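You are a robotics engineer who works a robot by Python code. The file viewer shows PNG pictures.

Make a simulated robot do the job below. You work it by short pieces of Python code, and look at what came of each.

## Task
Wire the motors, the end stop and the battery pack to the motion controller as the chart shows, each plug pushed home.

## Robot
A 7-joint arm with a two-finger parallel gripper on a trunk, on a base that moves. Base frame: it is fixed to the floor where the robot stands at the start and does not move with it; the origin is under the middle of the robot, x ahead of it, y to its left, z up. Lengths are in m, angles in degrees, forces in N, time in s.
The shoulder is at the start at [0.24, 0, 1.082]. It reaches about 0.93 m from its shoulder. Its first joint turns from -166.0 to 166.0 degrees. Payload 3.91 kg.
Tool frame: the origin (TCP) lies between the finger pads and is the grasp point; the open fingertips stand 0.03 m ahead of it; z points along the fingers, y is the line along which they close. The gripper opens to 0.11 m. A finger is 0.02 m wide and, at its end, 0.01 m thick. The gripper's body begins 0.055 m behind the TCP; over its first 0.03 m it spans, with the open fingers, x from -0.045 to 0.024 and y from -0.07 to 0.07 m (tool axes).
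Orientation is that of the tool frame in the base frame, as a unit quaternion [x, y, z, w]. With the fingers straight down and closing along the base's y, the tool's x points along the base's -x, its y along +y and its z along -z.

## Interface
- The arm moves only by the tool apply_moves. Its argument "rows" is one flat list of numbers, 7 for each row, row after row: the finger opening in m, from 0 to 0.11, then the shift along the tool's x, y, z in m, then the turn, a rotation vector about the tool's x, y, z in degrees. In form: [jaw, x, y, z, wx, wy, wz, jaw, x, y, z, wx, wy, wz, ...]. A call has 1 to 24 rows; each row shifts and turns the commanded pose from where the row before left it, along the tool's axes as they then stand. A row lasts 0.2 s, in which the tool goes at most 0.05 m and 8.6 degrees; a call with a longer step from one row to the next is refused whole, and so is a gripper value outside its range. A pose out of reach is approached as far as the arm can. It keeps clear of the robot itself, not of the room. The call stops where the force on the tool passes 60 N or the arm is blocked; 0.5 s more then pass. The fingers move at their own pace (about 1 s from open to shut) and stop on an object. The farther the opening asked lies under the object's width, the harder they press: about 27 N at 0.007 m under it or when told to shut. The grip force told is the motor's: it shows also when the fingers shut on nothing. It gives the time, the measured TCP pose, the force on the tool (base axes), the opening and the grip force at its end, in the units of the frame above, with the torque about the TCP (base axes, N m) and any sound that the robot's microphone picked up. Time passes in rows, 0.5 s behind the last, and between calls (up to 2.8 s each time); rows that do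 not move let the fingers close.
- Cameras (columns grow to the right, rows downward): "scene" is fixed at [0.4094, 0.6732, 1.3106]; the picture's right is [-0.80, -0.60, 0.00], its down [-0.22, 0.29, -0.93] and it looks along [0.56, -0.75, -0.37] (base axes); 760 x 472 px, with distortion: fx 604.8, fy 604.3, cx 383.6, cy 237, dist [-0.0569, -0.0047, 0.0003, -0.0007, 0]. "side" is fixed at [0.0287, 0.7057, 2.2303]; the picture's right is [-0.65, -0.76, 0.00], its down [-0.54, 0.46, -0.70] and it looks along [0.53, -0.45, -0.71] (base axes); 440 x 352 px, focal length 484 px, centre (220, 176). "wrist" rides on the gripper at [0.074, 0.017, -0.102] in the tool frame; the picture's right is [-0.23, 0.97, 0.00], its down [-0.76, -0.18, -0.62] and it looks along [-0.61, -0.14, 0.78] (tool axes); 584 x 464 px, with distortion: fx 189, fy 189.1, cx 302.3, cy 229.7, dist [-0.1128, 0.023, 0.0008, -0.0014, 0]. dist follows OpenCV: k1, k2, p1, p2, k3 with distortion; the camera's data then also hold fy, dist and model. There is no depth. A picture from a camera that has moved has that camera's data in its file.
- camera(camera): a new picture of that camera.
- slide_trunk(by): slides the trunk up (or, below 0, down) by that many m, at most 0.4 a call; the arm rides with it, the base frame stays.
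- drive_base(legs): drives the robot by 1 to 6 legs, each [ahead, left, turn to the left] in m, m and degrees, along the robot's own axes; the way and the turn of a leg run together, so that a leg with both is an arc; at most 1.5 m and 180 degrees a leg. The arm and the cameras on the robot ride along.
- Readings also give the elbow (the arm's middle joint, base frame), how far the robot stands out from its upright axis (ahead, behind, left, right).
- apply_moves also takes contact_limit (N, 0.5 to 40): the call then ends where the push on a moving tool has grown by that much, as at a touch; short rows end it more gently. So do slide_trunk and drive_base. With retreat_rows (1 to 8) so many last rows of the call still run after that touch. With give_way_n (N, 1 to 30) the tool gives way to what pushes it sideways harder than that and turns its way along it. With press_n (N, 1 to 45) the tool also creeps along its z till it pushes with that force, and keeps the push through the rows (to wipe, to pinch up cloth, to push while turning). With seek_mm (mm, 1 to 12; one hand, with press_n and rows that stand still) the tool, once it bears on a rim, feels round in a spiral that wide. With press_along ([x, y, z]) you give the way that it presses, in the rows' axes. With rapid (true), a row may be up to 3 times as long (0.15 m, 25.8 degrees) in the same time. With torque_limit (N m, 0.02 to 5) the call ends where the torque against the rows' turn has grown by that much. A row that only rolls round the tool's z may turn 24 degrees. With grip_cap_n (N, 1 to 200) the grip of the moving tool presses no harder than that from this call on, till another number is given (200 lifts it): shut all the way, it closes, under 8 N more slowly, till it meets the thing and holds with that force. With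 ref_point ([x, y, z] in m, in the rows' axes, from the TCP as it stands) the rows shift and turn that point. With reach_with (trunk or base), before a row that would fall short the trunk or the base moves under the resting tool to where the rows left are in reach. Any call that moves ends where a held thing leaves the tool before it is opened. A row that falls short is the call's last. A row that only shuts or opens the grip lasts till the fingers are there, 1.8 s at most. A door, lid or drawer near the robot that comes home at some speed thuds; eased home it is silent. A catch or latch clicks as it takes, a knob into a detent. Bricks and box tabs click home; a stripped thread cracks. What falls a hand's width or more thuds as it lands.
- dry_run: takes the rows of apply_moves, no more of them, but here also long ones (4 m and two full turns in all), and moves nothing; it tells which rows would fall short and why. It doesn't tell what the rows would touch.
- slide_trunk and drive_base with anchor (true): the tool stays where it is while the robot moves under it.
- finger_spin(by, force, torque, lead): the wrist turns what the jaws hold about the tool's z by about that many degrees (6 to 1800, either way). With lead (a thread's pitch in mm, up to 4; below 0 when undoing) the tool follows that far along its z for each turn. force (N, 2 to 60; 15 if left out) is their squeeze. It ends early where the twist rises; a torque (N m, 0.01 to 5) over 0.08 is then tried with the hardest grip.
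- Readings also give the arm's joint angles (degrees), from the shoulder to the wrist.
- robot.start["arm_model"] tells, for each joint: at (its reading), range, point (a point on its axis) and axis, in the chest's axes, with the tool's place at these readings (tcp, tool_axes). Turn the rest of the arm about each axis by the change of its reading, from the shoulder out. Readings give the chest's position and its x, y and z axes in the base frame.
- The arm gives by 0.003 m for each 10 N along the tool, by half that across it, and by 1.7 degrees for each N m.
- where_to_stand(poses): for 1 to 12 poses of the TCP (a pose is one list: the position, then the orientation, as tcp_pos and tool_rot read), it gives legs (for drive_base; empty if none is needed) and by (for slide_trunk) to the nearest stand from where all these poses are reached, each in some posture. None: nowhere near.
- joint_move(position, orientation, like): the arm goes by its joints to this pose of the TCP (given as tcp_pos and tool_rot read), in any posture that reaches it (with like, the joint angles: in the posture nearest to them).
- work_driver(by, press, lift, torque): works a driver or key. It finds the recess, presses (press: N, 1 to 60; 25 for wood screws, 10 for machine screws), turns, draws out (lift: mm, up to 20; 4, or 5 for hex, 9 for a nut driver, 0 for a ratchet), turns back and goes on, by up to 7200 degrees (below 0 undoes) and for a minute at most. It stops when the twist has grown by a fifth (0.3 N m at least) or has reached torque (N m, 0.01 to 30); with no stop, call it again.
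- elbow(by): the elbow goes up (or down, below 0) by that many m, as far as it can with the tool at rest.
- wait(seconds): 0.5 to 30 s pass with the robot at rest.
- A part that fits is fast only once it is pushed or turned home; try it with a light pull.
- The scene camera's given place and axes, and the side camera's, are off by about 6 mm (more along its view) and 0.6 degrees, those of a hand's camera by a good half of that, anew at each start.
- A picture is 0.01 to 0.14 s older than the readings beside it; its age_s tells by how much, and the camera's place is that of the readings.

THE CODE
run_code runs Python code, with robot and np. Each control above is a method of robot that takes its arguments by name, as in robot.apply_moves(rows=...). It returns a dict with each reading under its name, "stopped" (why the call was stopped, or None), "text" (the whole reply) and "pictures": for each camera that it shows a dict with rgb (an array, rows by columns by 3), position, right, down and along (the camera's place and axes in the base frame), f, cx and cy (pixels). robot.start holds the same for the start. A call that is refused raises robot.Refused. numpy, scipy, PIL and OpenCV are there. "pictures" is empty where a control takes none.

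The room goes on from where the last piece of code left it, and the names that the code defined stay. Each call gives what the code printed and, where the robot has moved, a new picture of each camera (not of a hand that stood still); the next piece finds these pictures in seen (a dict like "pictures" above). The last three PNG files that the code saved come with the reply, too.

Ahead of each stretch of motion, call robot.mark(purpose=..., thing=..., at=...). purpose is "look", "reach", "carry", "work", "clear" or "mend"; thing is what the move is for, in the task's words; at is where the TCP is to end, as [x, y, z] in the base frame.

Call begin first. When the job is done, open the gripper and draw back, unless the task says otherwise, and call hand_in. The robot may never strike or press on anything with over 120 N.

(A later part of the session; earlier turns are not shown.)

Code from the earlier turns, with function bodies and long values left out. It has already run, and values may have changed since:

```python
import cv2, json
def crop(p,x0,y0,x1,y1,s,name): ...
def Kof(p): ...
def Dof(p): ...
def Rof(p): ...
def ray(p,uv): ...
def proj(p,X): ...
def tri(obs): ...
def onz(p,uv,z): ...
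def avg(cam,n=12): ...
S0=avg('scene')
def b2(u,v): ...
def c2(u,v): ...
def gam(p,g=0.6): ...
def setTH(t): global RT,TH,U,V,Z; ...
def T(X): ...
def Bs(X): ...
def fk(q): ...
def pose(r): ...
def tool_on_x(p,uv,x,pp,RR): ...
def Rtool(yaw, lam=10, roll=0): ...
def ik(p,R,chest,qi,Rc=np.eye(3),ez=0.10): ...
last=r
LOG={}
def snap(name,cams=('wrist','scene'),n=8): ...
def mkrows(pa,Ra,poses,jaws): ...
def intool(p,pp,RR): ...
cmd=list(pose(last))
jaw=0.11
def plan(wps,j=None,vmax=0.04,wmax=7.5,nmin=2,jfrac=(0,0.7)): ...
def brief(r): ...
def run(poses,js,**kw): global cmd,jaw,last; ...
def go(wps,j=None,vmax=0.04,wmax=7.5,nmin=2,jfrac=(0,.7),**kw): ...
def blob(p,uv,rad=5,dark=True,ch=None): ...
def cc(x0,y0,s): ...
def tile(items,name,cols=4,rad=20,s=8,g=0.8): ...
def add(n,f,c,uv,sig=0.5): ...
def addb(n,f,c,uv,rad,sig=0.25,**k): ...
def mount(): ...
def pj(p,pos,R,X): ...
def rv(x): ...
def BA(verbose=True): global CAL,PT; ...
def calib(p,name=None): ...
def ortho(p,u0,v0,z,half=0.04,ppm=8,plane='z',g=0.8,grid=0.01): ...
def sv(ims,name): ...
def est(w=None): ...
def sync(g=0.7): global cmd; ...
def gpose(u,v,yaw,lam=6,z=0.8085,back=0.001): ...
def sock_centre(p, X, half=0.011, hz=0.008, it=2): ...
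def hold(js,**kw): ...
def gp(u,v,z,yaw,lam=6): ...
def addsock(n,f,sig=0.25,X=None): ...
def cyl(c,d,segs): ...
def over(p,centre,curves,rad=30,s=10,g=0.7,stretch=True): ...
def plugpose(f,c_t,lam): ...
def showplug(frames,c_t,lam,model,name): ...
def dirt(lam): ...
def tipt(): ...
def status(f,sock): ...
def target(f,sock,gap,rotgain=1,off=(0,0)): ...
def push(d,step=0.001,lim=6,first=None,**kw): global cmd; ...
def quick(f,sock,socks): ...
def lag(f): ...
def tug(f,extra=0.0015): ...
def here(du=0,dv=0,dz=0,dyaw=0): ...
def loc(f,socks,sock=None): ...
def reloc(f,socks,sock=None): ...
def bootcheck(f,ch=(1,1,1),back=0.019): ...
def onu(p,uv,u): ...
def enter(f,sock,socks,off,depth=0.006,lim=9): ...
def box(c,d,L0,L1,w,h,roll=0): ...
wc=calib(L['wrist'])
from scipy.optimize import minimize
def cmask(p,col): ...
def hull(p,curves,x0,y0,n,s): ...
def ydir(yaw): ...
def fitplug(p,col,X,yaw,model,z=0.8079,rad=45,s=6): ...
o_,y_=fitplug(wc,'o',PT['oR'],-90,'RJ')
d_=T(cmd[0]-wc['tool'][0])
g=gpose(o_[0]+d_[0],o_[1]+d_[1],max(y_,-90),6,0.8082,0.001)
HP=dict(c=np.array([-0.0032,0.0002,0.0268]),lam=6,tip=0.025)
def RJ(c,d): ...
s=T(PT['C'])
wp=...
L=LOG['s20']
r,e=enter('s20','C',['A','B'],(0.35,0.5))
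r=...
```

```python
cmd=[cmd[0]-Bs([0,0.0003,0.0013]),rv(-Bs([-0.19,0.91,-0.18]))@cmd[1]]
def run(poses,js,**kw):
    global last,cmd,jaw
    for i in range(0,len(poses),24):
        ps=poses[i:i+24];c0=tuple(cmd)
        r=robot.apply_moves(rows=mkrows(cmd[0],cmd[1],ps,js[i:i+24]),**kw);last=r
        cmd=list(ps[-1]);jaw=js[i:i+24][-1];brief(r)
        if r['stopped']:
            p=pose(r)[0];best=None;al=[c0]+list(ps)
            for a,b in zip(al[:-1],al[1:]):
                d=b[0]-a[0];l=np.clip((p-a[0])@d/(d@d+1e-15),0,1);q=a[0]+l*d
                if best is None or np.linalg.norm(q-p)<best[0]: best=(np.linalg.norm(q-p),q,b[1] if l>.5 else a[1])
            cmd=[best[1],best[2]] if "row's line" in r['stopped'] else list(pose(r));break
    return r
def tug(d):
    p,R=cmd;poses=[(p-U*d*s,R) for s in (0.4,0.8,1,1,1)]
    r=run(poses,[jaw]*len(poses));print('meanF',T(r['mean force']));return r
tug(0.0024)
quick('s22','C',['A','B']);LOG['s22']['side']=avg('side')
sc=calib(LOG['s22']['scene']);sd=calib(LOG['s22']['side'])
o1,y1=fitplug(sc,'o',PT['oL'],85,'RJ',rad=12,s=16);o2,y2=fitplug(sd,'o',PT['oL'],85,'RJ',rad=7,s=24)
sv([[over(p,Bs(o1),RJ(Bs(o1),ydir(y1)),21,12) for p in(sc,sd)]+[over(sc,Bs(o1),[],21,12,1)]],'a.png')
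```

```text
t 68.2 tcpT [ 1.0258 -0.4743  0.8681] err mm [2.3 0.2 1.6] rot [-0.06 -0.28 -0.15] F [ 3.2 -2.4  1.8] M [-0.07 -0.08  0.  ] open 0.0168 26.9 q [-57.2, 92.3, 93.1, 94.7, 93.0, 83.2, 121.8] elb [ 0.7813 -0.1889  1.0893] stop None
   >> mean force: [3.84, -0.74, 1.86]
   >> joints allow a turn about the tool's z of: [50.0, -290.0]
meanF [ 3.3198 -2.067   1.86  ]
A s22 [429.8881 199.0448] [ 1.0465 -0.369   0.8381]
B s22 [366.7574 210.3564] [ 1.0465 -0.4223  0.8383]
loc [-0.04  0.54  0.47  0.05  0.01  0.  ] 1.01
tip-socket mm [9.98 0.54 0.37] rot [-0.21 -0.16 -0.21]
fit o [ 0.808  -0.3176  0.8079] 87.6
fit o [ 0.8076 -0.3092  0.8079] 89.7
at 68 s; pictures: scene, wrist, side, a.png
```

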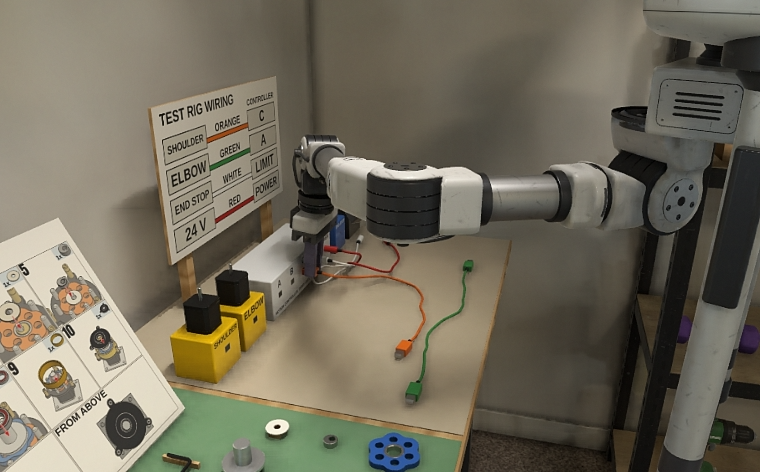

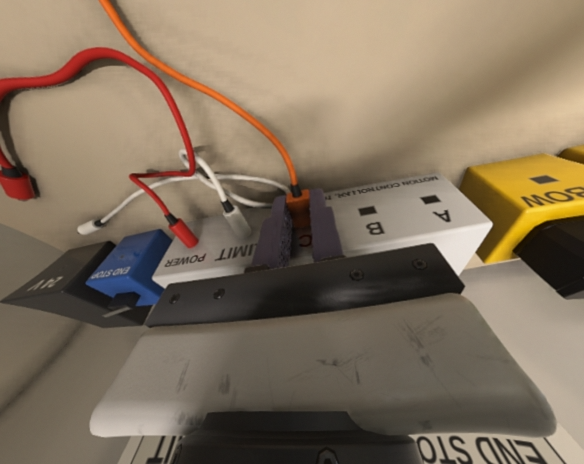

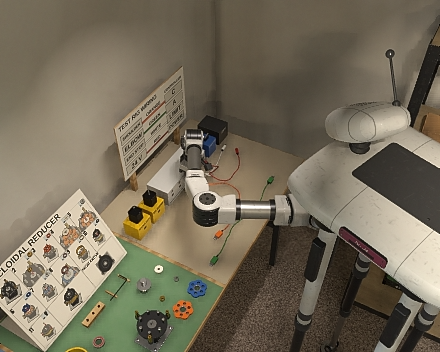

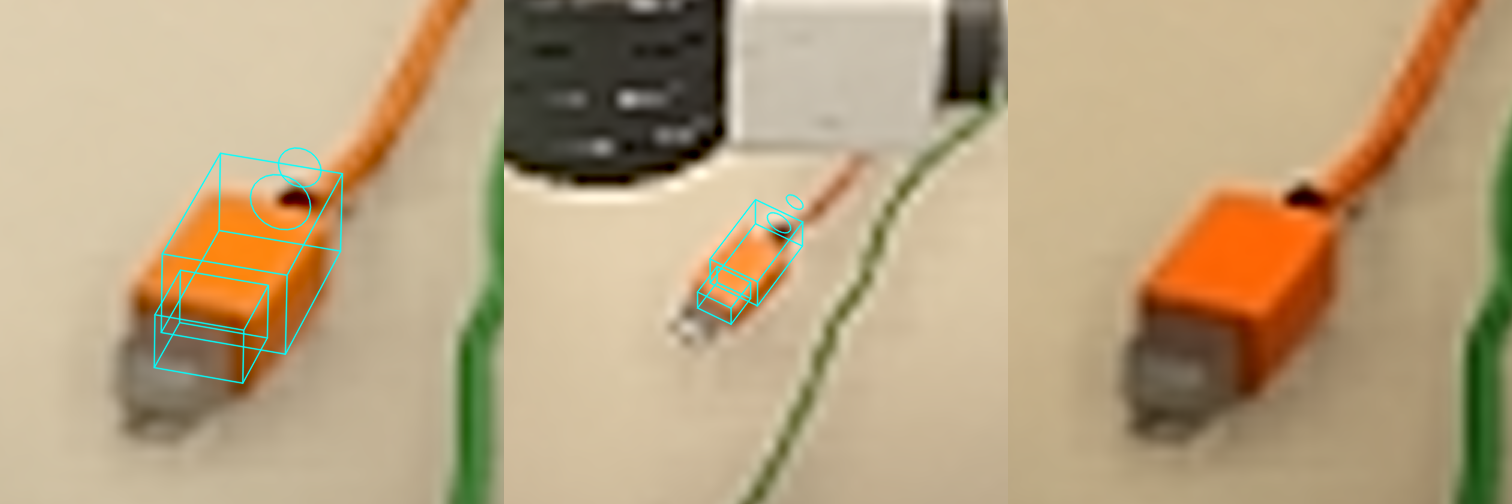

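```python
HP['tip']=0.0245
def RJ(c,d): return box(c,d,-.014,.014,.017,.012)+box(c,d,.014,.0245,.012,.008)+cyl(c,d,[(-.0235,.003),(-.014,.0042)])
t=T(onz(sc,proj(sc,Bs(o1))[0]+np.array([-22,38])/12,0.8079));print(t)
g=gpose(t[0],t[1],82,6,0.8082,0.001)
robot.mark(purpose='clear',thing='plug of the orange lead',at=here(-0.006,0,0.03)[0].tolist())
hold([0.038])
robot.mark(purpose='reach',thing='other plug of the orange lead',at=g[0].tolist())
r=go([here(-0.006,0,0.03),gp(0.92,-0.39,0.88,42),gp(t[0]+.005,t[1]-0.006,0.848,79),(g[0]+Z*0.016,g[1])],vmax=0.03,wmax=7.5)
L=snap('s23');sync(0.5);wc=calib(L['wrist'])
o_,y_=fitplug(wc,'o',Bs(t),82,'RJ')
sc=calib(L['scene'])
sv([[over(wc,Bs(o_),RJ(Bs(o_),ydir(y_)),36,7),over(sc,PT['C']-U*.01,RJ(PT['C']-U*0.014,U),21,12),over(sc,PT['C']-U*.01,[],21,12,1)]],'a.png')
```

```text
[ 0.8085 -0.3076  0.8079]
t 69.4 tcpT [ 1.0258 -0.4743  0.8681] err mm [2.3 0.2 1.6] rot [-0.06 -0.28 -0.15] F [-0.2 -0.2 -0.4] M [0.   0.03 0.01] open 0.0379 0.1 q [-57.2, 92.3, 93.1, 94.6, 93.0, 83.3, 121.8] elb [ 0.7813 -0.1889  1.0893] stop None
   >> mean force: [0.02, -0.38, 0.32]
   >> joints allow a turn about the tool's z of: [50.0, -290.0]
t 72.7 tcpT [ 0.8083 -0.309   0.8496] err mm [ 0.2  2.3 -0.5] rot [ 0.28 -0.03  0.25] F [0.4 0.2 0.5] M [ 0.02  0.05 -0.02] open 0.0379 0.0 q [-95.1, 95.7, 96.8, 135.8, 94.6, 86.2, 36.4] elb [ 0.602  -0.0343  1.1121] stop None
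   >> joints allow a turn about the tool's z of: [130.0, -210.0]
sync mm [ 0.36  1.99 -1.  ] deg [ 0.19 -0.05  0.25]
fit o [ 0.8081 -0.3086  0.8079] 81.0
at 73 s; pictures: scene, wrist, side, a.png
```

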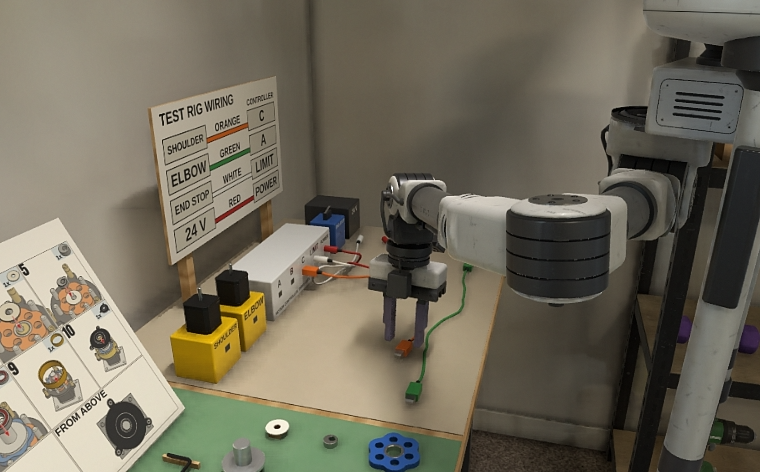

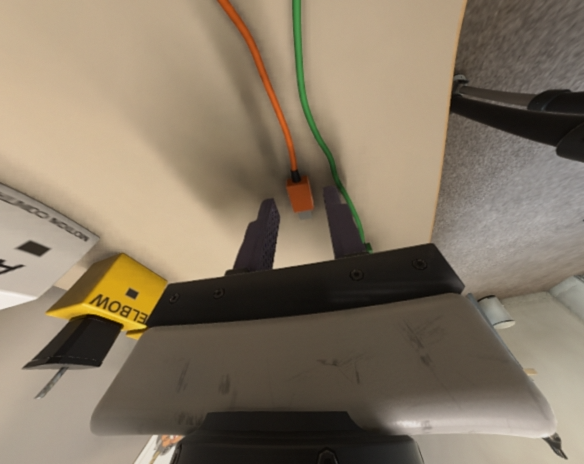

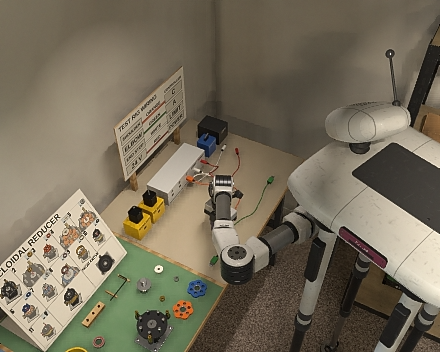

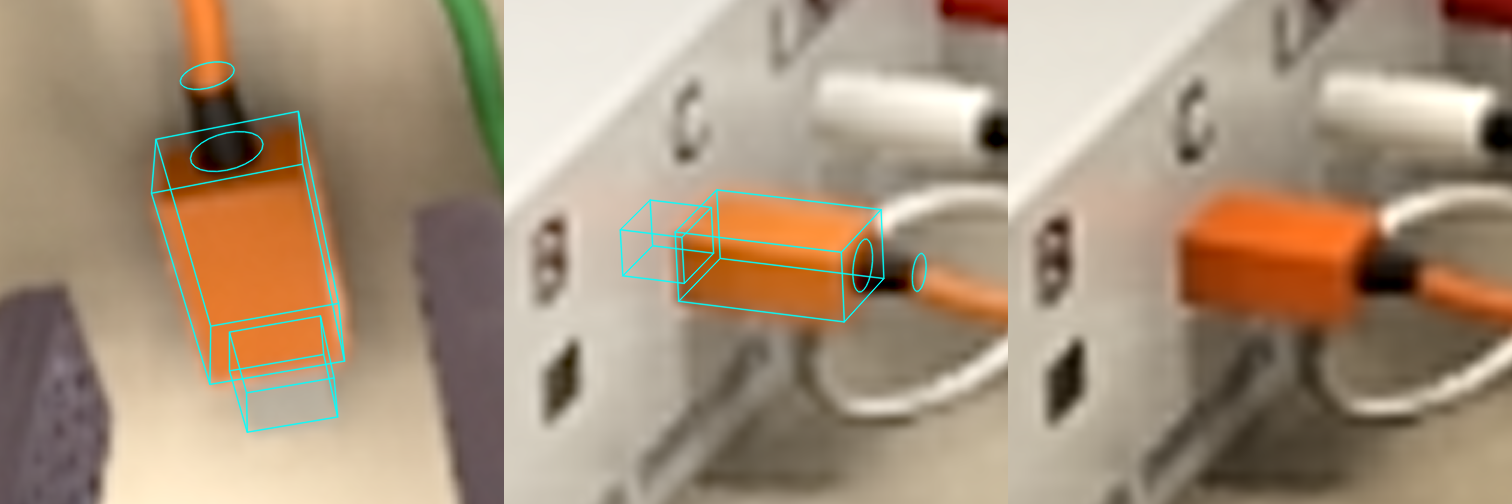

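```python
def grab(o_,y_,wc,j=None,back=0.001,lam=6):
    d_=T(cmd[0]-wc['tool'][0])
    g=gpose(o_[0]+d_[0],o_[1]+d_[1],y_,lam,0.8082,back)
    r=go([g],j=j,vmax=0.005,contact_limit=4)
    assert not r['stopped']
    return hold([0.0])
r=grab(o_,y_,wc,j=0.031)
assert 0.016<r['opening']<0.018
snap('s24')
HP=dict(c=np.array([-0.0015,0.0002,0.0268]),lam=6,tip=0.0245)
s=T(PT['sh']);print(s)
wp=[gp(0.815,-0.303,0.84,75),gp(0.90,-0.235,0.862,35),gp(0.975,s[1]-0.004,0.848,4),gp(s[0]-0.026-0.016,s[1],s[2]+0.001,0)]
robot.mark(purpose='carry',thing='plug of the orange lead, to the shoulder motor',at=wp[-1][0].tolist())
r=go(wp,vmax=0.025,wmax=7)
quick('s25','sh',['el']);L=LOG['s25'];bootcheck('s25',(1,0,0))
crop(gam(L['wrist'],.7),130,90,440,290,5,'a.png')
showplug(['s24','s25'],HP['c'],6,RJ,'b.png')
```

```text
t 74.0 tcpT [ 0.808  -0.3126  0.8346] err mm [0.8 0.3 0.5] rot [-0.12  0.07 -0.18] F [-0.1  0.5  0.2] M [-0.01  0.03 -0.01] open 0.0309 0.1 q [-94.4, 94.7, 99.1, 135.8, 96.8, 85.1, 36.7] elb [ 0.605  -0.0395  1.1026] stop None
   >> joints allow a turn about the tool's z of: [130.0, -210.0]
t 75.0 tcpT [ 0.808  -0.3126  0.8346] err mm [0.8 0.3 0.5] rot [-0.12  0.07 -0.18] F [0. 0. 0.] M [-0.   -0.01  0.01] open 0.0172 26.9 q [-94.4, 94.7, 99.1, 135.8, 96.8, 85.1, 36.7] elb [ 0.605  -0.0395  1.1026] stop None
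   >> mean force: [0.09, 0.04, 0.15]
   >> joints allow a turn about the tool's z of: [130.0, -210.0]
[ 1.0471 -0.1843  0.841 ]
t 78.4 tcpT [ 1.0029 -0.1849  0.8678] err mm [ 0.5 -0.6 -0. ] rot [-0.15  0.2   0.1 ] F [ 0.7 -0.6  0.2] M [-0.01  0.04 -0.01] open 0.0172 26.6 q [-87.9, 92.9, 93.3, 94.0, 89.9, 81.1, 153.1] elb [ 0.6449 -0.0565  1.0924] stop None
   >> joints allow a turn about the tool's z of: [10.0, -330.0]
el s25 [225.8146 254.2133] [ 1.0467 -0.2744  0.8428]
loc [-0.54 -0.06 -0.7   0.04  0.05 -0.03] 1.76
tip-socket mm [-16.21  -1.26  -0.24] rot [-0.15  0.2   0.05]
s25 boot dz mm -0.83 width 7.4 boot z 0.8401
at 78 s; pictures: scene, wrist, side, a.png, b.png
```

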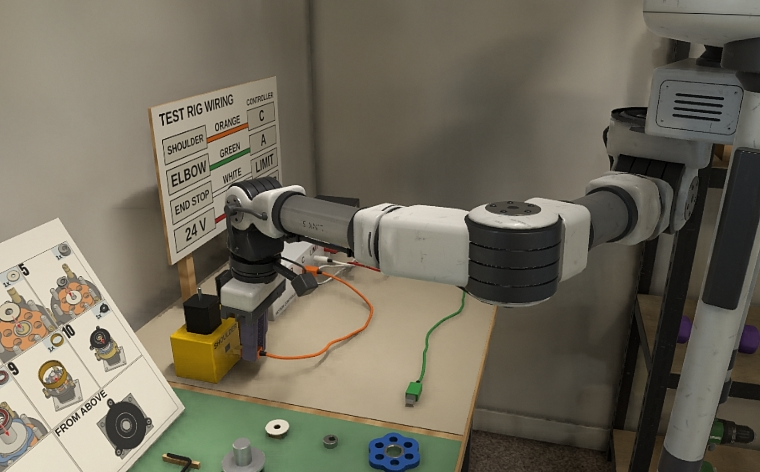

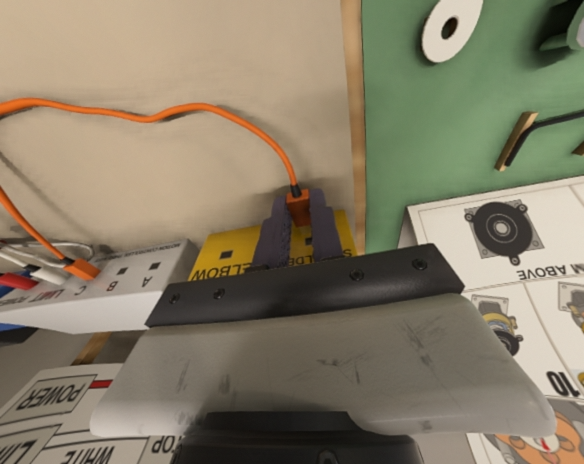

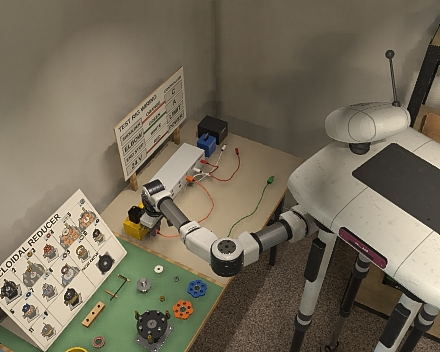

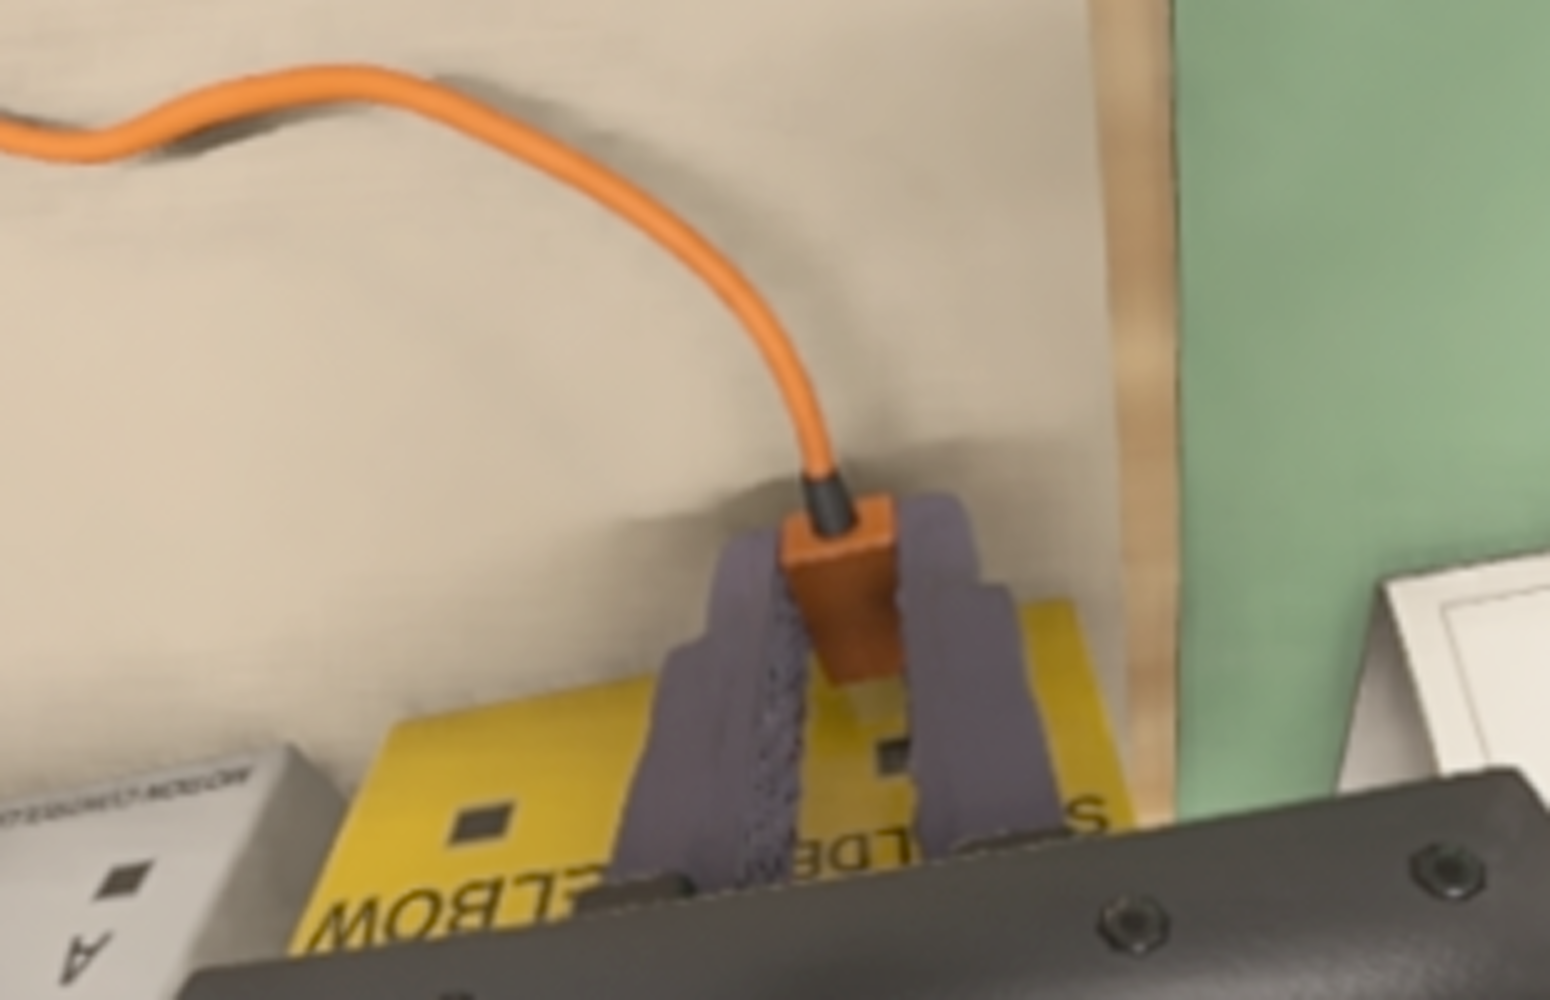

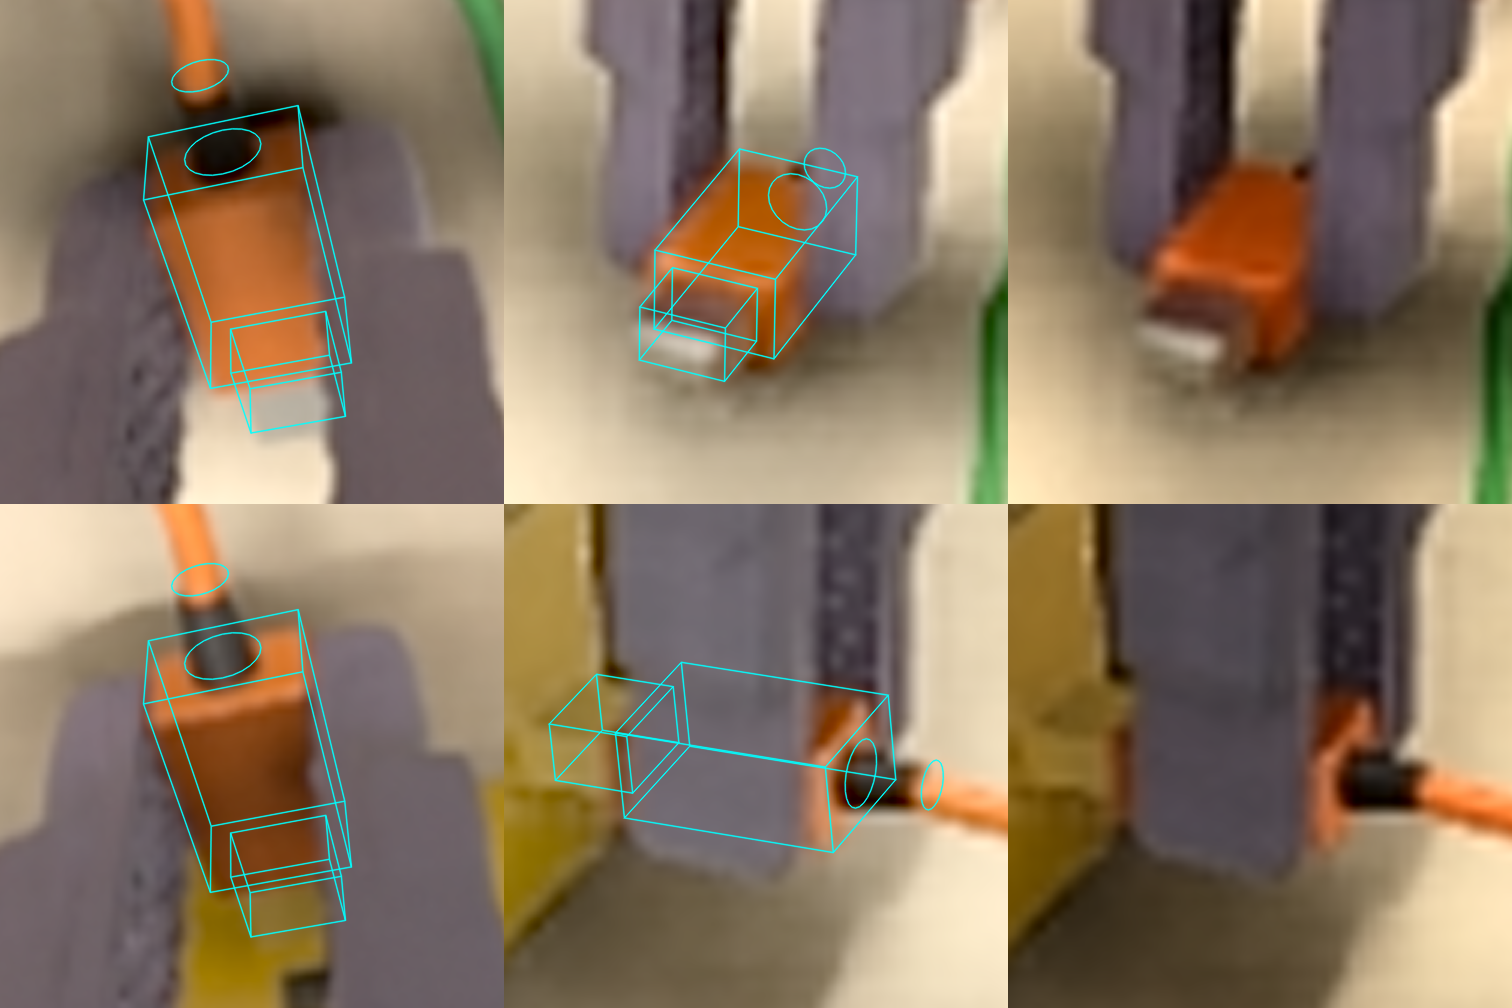

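```python
def RJ(c,d): return box(c,d,-.013,.014,.017,.012)+box(c,d,.014,.025,.012,.008)+cyl(c,d,[(-.0228,.003),(-.013,.0042)])
HP=dict(c=np.array([-0.0027,0.0002,0.0268]),lam=6,tip=0.025)
reloc('s25',['el','A','B'],'sh');bootcheck('s25',(1,0,0))
w25=calib(LOG['s25']['wrist'],'s25');w20=calib(LOG['s20']['wrist'],'s20')
sv([[ortho(p,*T(PT[k]),half=.0125,ppm=20,plane='u',grid=0.005,g=.6) for p,k in((w20,'C'),(w25,'sh'),(w25,'el'))],[ortho(p,*T(PT[k]),half=.05,ppm=5,plane='u',g=.6) for p,k in((calib(S0),'sh'),(w25,'sh'),(w25,'el'))]],'a.png')
showplug(['s25'],HP['c'],6,RJ,'b.png')
```

```text
el s25 [225.8147 254.2132] [ 1.0467 -0.2736  0.8413]
A s25 [154.2528 265.577 ] [ 1.0465 -0.3682  0.8414]
B s25 [121.8463 270.6193] [ 1.0465 -0.4214  0.8412]
loc [-0.5  -0.09 -0.79  0.1   0.08 -0.06] 2.39
tip-socket mm [-14.48  -1.28  -0.21] rot [-0.08  0.2   0.02]
s25 boot dz mm -0.96 width 7.4 boot z 0.8399
at 78 s; pictures: a.png, b.png
```

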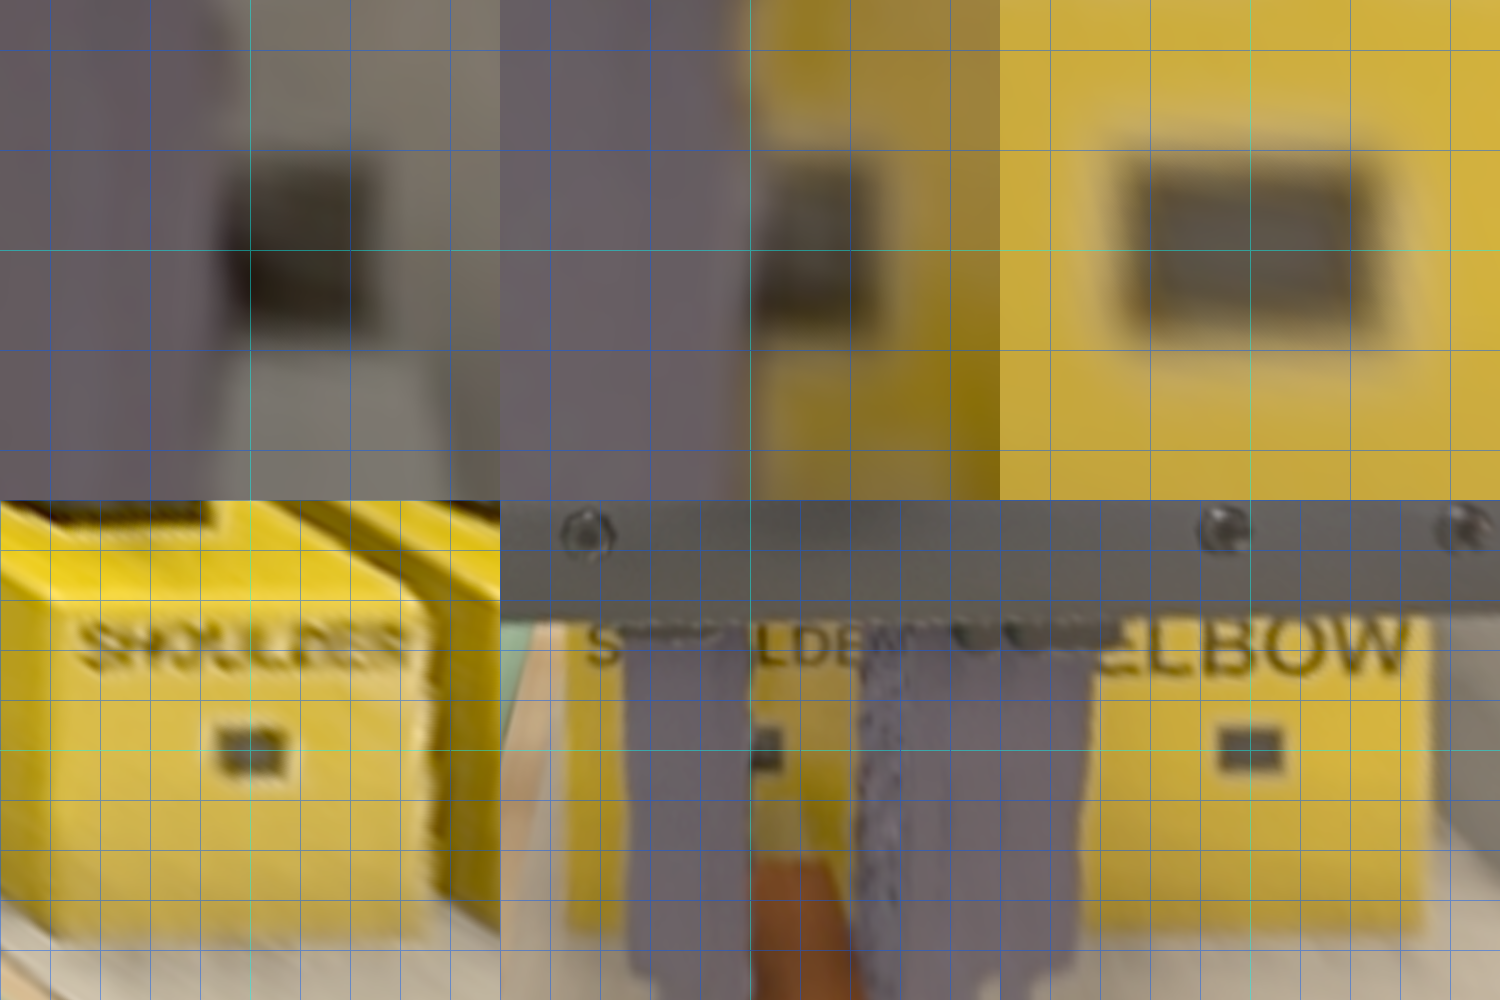

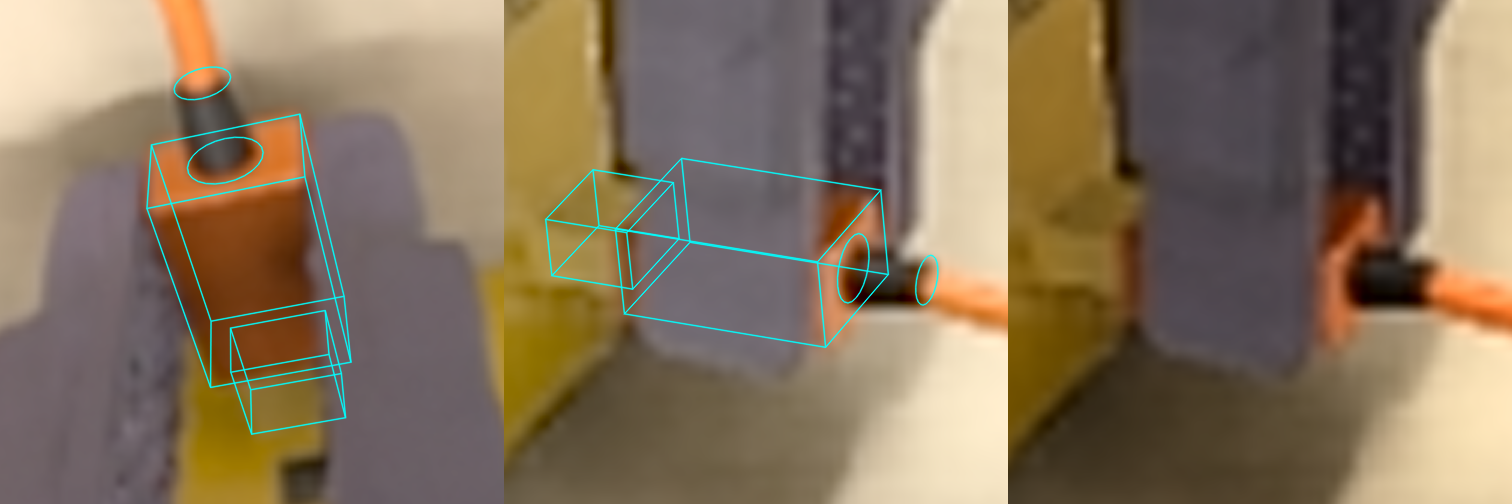

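```python
THING='plug of the orange lead, into the shoulder motor'
r,e=enter('s25','sh',['el','A','B'],(0.35,0.4))
if e[0]>2.5 and not r['stopped']:
    r=push((10-e[0])*1e-3+0.0035,lim=15)
    quick('s26','sh',['el','A','B']);bootcheck('s26',(1,0,0))
    showplug(['s25b','s26'],HP['c'],6,RJ,'b.png')
else: showplug(['s25a','s25b'],HP['c'],6,RJ,'b.png')
```

```text
tip-socket mm [-14.48  -1.28  -0.21] rot [-0.08  0.2   0.02]
t 79.6 tcpT [ 1.0131 -0.1823  0.8686] err mm [0.3 0.4 0.3] rot [-0.24  0.4   0.24] F [-0.5  0.1 -0.5] M [-0.02  0.02  0.01] open 0.0172 26.8 q [-86.5, 92.8, 93.3, 91.5, 89.7, 81.2, 154.1] elb [ 0.6513 -0.0607  1.0931] stop None
   >> joints allow a turn about the tool's z of: [10.0, -330.0]
el s25a [218.7917 247.3668] [ 1.0467 -0.273   0.8421]
A s25a [146.2319 259.6774] [ 1.0465 -0.3673  0.8424]
B s25a [113.4234 265.2308] [ 1.0465 -0.4202  0.8425]
loc [-0.29 -0.67 -0.38  0.09  0.06 -0.07] 2.15
tip-socket mm [-4.3   1.31  0.77] rot [-0.1   0.15  0.15]
s25a boot dz mm -0.64 width 7.3 boot z 0.8412
tip-socket mm [-4.3   1.31  0.77] rot [-0.1   0.15  0.15]
t 82.0 tcpT [ 1.0212 -0.1847  0.869 ] err mm [-1.8 -1.1  1. ] rot [-0.12  0.38  0.13] F [-5.5  0.8  2.8] M [0.03 0.07 0.04] open 0.0172 26.7 q [-84.9, 92.8, 93.4, 89.4, 89.6, 81.4, 154.6] elb [ 0.661  -0.0647  1.0919] stop None
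   >> joints allow a turn about the tool's z of: [10.0, -330.0]
el s25b [215.5063 241.9003] [ 1.0467 -0.2738  0.8419]
A s25b [141.3123 255.2512] [ 1.0465 -0.3681  0.8422]
B s25b [107.9179 261.2513] [ 1.0465 -0.421   0.8422]
loc [-0.3   0.06 -0.62  0.08  0.05 -0.02] 1.31
tip-socket mm [ 4.32 -0.41  0.45] rot [-0.03  0.25  0.13]
s25b boot dz mm -0.83 width 7.6 boot z 0.8408
t 84.3 tcpT [ 1.0278 -0.184   0.8694] err mm [-4.4 -0.3  1.4] rot [-0.13  0.96  0.25] F [-16.6  -0.2   2.7] M [ 0.04  0.27 -0.03] open 0.0168 27.3 q [-83.6, 92.7, 93.5, 87.3, 89.2, 81.9, 155.5] elb [ 0.6675 -0.0673  1.0894] stop None
   >> joints allow a turn about the tool's z of: [10.0, -330.0]
   >> heard: snap
el s26 [211.8917 237.9281] [ 1.0467 -0.2722  0.8428]
A s26 [136.9547 252.0644] [ 1.0465 -0.3659  0.8431]
B s26 [103.335  258.3741] [ 1.0465 -0.4184  0.843 ]
loc [-0.67 -0.6  -0.66  0.08  0.06 -0.09] 3.2
tip-socket mm [9.96 0.37 0.71] rot [0.01 0.8  0.13]
s26 boot dz mm -0.93 width 7.3 boot z 0.8414
at 84 s; pictures: scene, wrist, side, b.png
```

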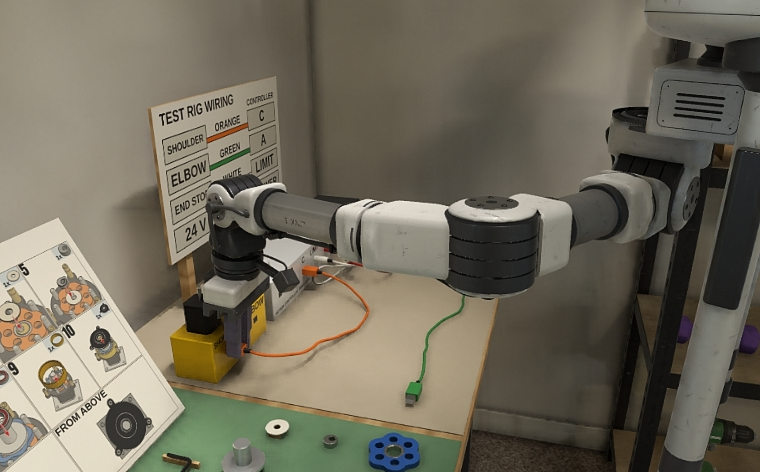

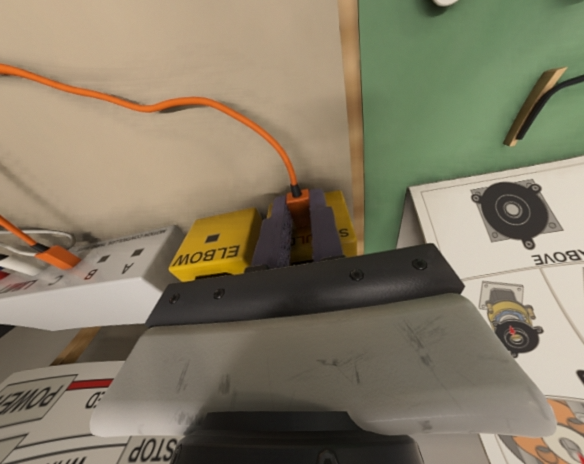

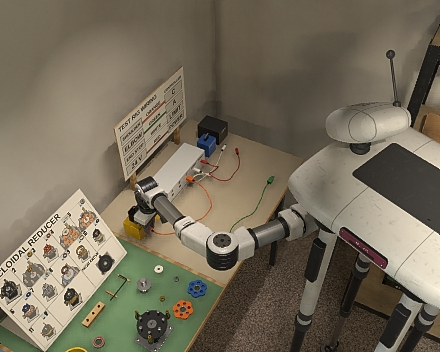

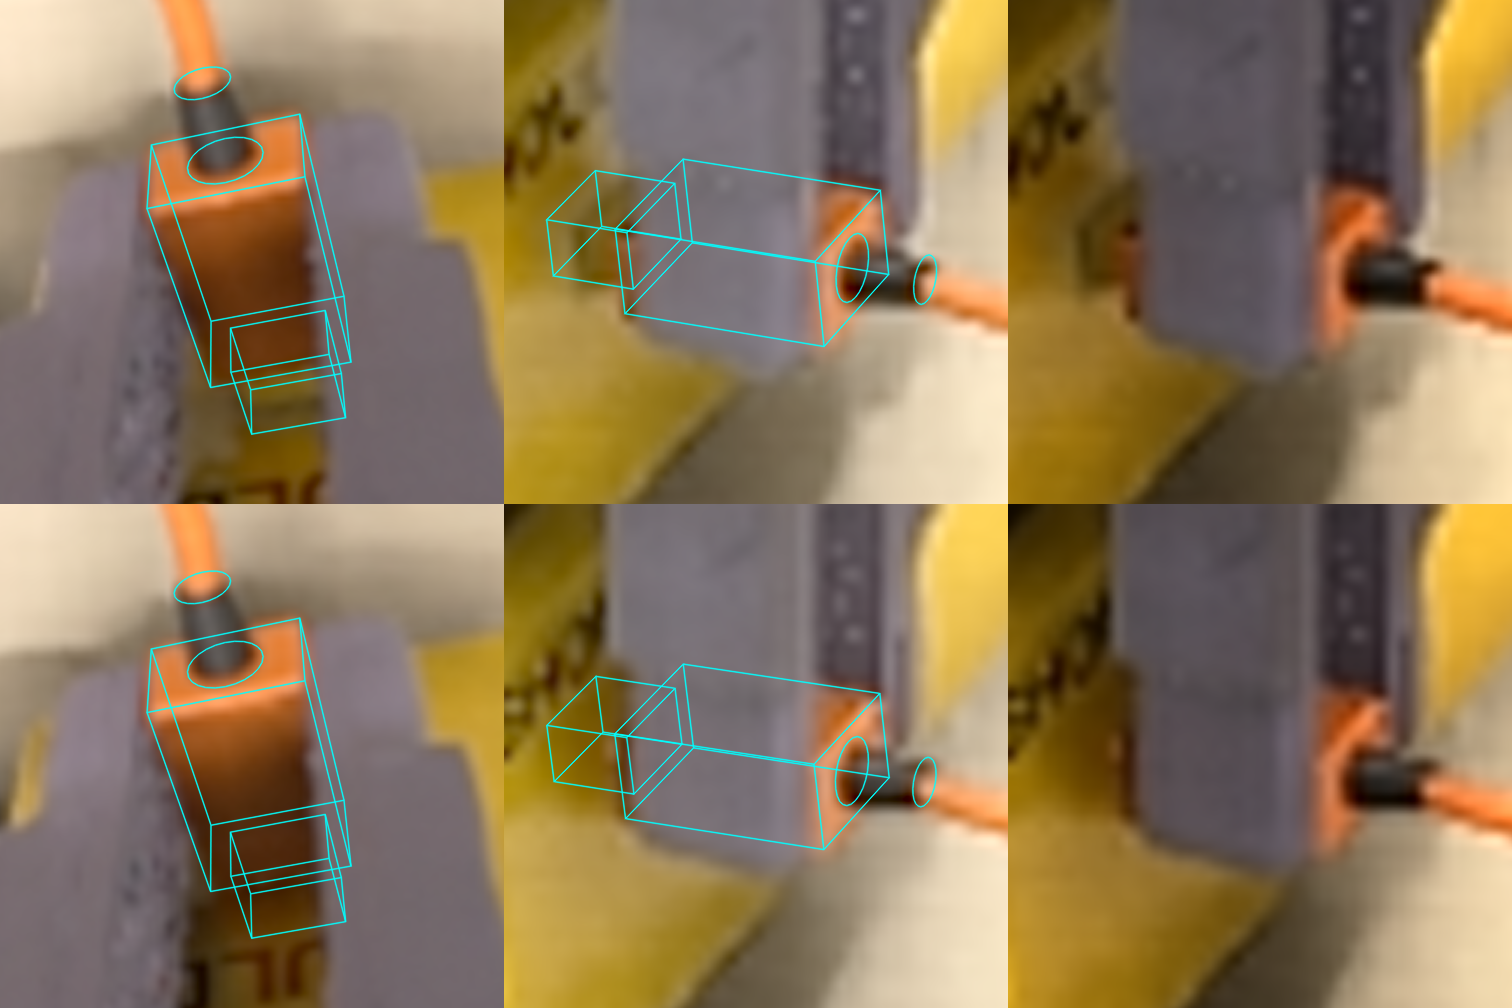

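```python
r=tug(0.0068)
e,a=quick('s27','sh',['el','A','B'])
assert e[0]>9.3 and T(r['mean force'])[0]>1.5
t=np.array([0.755,-0.6514,0.8079])
g=gpose(t[0],t[1],-90,6,0.8082,0.001)
robot.mark(purpose='clear',thing='plug of the orange lead',at=here(-0.012,0,0.03)[0].tolist())
hold([0.038])
robot.mark(purpose='reach',thing='plug of the green lead',at=g[0].tolist())
r=go([here(-0.012,0,0.03),gp(0.93,-0.34,0.885,-15),gp(0.82,-0.54,0.88,-55),gp(t[0]+.003,t[1]+0.008,0.848,-86),(g[0]+Z*0.016,g[1])],vmax=0.035,wmax=7.5)
L=snap('s28');sync(0.5);wc=calib(L['wrist'])
o_,y_=fitplug(wc,'g',Bs(t),-90,'RJ')
sc=calib(L['scene'])
sv([[over(wc,Bs(o_),RJ(Bs(o_),ydir(y_)),36,7),over(sc,PT['sh']-U*.01,RJ(PT['sh']-U*0.014,U),21,12),over(sc,PT['sh']-U*.01,[],21,12,1)]],'a.png')
```

```text
t 85.4 tcpT [ 1.0274 -0.1839  0.8689] err mm [ 2.  -0.3  0.9] rot [-0.2  -0.07  0.13] F [3.2 0.8 0.9] M [ 0.02 -0.08  0.02] open 0.0168 27.1 q [-84.4, 92.7, 93.4, 88.5, 89.7, 81.0, 155.0] elb [ 0.6624 -0.0647  1.0927] stop None
   >> mean force: [2.1, 1.42, 1.69]
   >> joints allow a turn about the tool's z of: [10.0, -330.0]
meanF [2.4694 0.5731 1.69  ]
el s27 [211.7614 237.9682] [ 1.0467 -0.2737  0.8408]
A s27 [136.8013 252.0868] [ 1.0465 -0.3682  0.8411]
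B s27 [103.1655 258.4042] [ 1.0465 -0.4212  0.841 ]
loc [-0.27 -0.25 -0.43  0.07  0.04 -0.03] 1.06
tip-socket mm [10.27  0.13  0.36] rot [-0.06 -0.22  0.09]
t 86.2 tcpT [ 1.0256 -0.1853  0.8677] err mm [ 0.2 -1.6 -0.3] rot [-0.2  -0.07  0.13] F [ 0.5 -0.1  0. ] M [ 0.02  0.03 -0.05] open 0.0377 0.0 q [-84.6, 92.7, 93.4, 88.9, 89.8, 80.9, 154.8] elb [ 0.6639 -0.0654  1.0929] stop None
   >> mean force: [0.63, 1.23, 0.81]
   >> joints allow a turn about the tool's z of: [10.0, -330.0]
t 90.4 tcpT [ 0.7543 -0.6489  0.8513] err mm [-0.7 -1.3  1.2] rot [ 0.09  0.09 -0.29] F [-0.6  0.3  1.2] M [ 0.01  0.01 -0.01] open 0.0377 0.0 q [-41.9, 93.8, 95.3, 127.6, 91.8, 77.8, 163.9] elb [ 0.821  -0.2728  1.0968] stop None
   >> joints allow a turn about the tool's z of: [0.0, -340.0]
sync mm [-1.49 -1.82  1.71] deg [ 0.09  0.1  -0.28]
fit g [ 0.7533 -0.6505  0.8079] -89.5
at 90 s; pictures: scene, wrist, side, a.png
```

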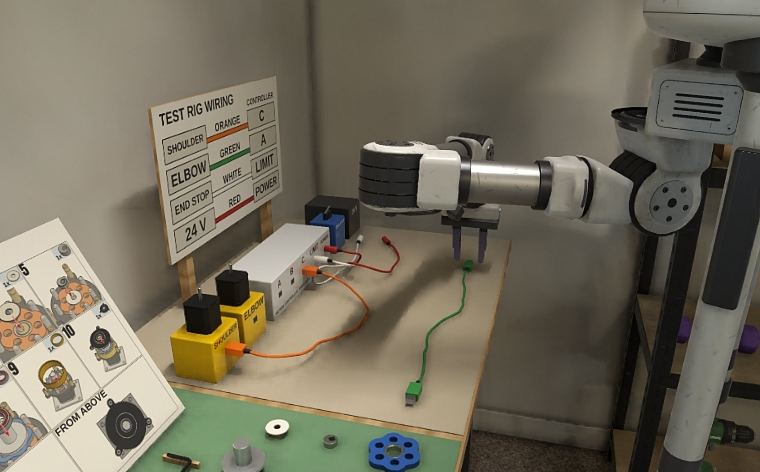

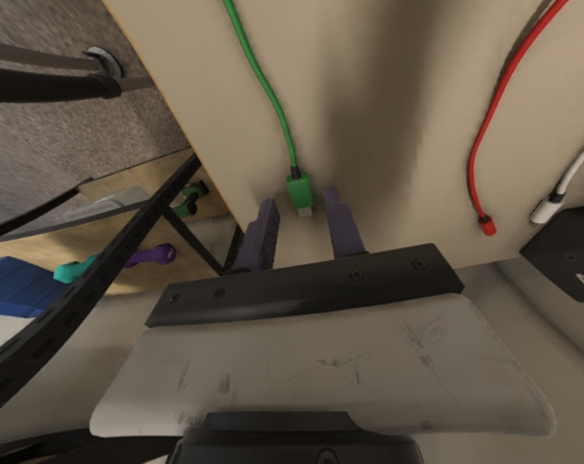

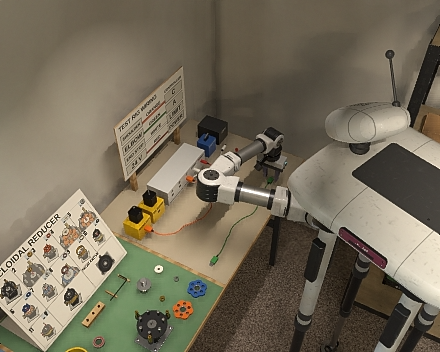

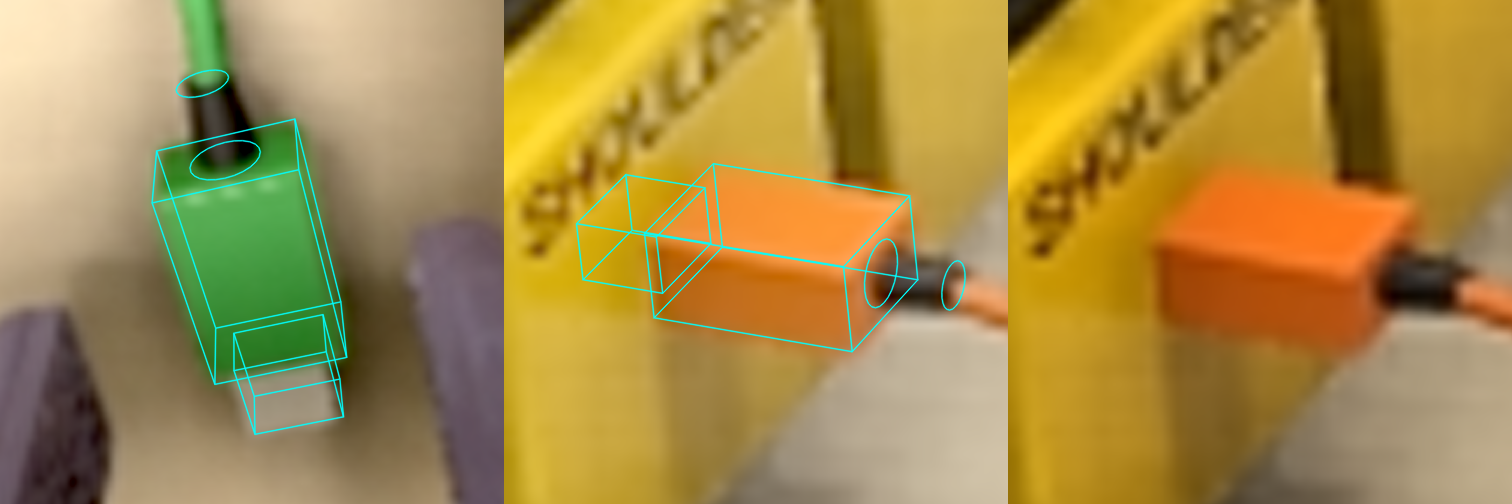

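```python
r=grab(o_,y_,wc,j=0.034,back=0.0005)
assert 0.016<r['opening']<0.018
snap('s29')
s=T(PT['A'])
wp=[gp(0.757,-0.637,0.84,-84),gp(0.82,-0.50,0.872,-45),gp(0.91,-0.385,0.868,-10),gp(0.98,s[1],0.85,0),gp(s[0]-0.028-0.012,s[1],s[2]+0.001,0)]
robot.mark(purpose='carry',thing='plug of the green lead, to socket A',at=wp[-1][0].tolist())
r=go(wp,vmax=0.027,wmax=7)
quick('s30','A',['el','B']);L=LOG['s30'];bootcheck('s30',(1,1,0))
crop(gam(L['wrist'],.7),130,90,440,290,5,'a.png')
showplug(['s29','s30'],HP['c'],6,RJ,'b.png')
```

```text
t 91.9 tcpT [ 0.7562 -0.6446  0.8355] err mm [1.4 1.1 1.4] rot [-0.1   0.02  0.29] F [-0.6  0.2  0.5] M [-0.02 -0.02  0.01] open 0.0341 0.0 q [-42.7, 92.7, 97.6, 127.9, 94.3, 76.4, 163.1] elb [ 0.8221 -0.2715  1.0872] stop None
   >> joints allow a turn about the tool's z of: [0.0, -340.0]
t 92.7 tcpT [ 0.7561 -0.6444  0.8358] err mm [1.3 1.4 1.7] rot [-0.1   0.02  0.29] F [ 0.5 -0.3  0.4] M [-0.02 -0.02 -0.03] open 0.0169 27.0 q [-42.7, 92.7, 97.5, 127.9, 94.3, 76.4, 163.1] elb [ 0.8208 -0.2717  1.0887] stop None
   >> mean force: [0.09, -0.06, 0.26]
   >> joints allow a turn about the tool's z of: [0.0, -340.0]
t 96.8 tcpT [ 1.0036 -0.3685  0.8676] err mm [-0.2 -0.  -0. ] rot [-0.07 -0.05 -0.12] F [-0.4 -0.5 -0.2] M [0.   0.01 0.  ] open 0.0169 27.1 q [-71.7, 96.4, 96.0, 101.7, 89.6, 78.8, 129.3] elb [ 0.7253 -0.117   1.1118] stop None
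   >> joints allow a turn about the tool's z of: [40.0, -300.0]
el s30 [412.8624 220.4793] [ 1.0467 -0.2726  0.8391]
B s30 [253.2012 247.8774] [ 1.0465 -0.4253  0.8393]
loc [ 2.1   2.21 -1.7   0.04  0.02  0.  ] 29.81
tip-socket mm [-9.85  1.58 -1.78] rot [-0.07 -0.07 -0.1 ]
s30 boot dz mm 1.0 width 7.6 boot z 0.8399
at 97 s; pictures: scene, wrist, side, a.png, b.png
```

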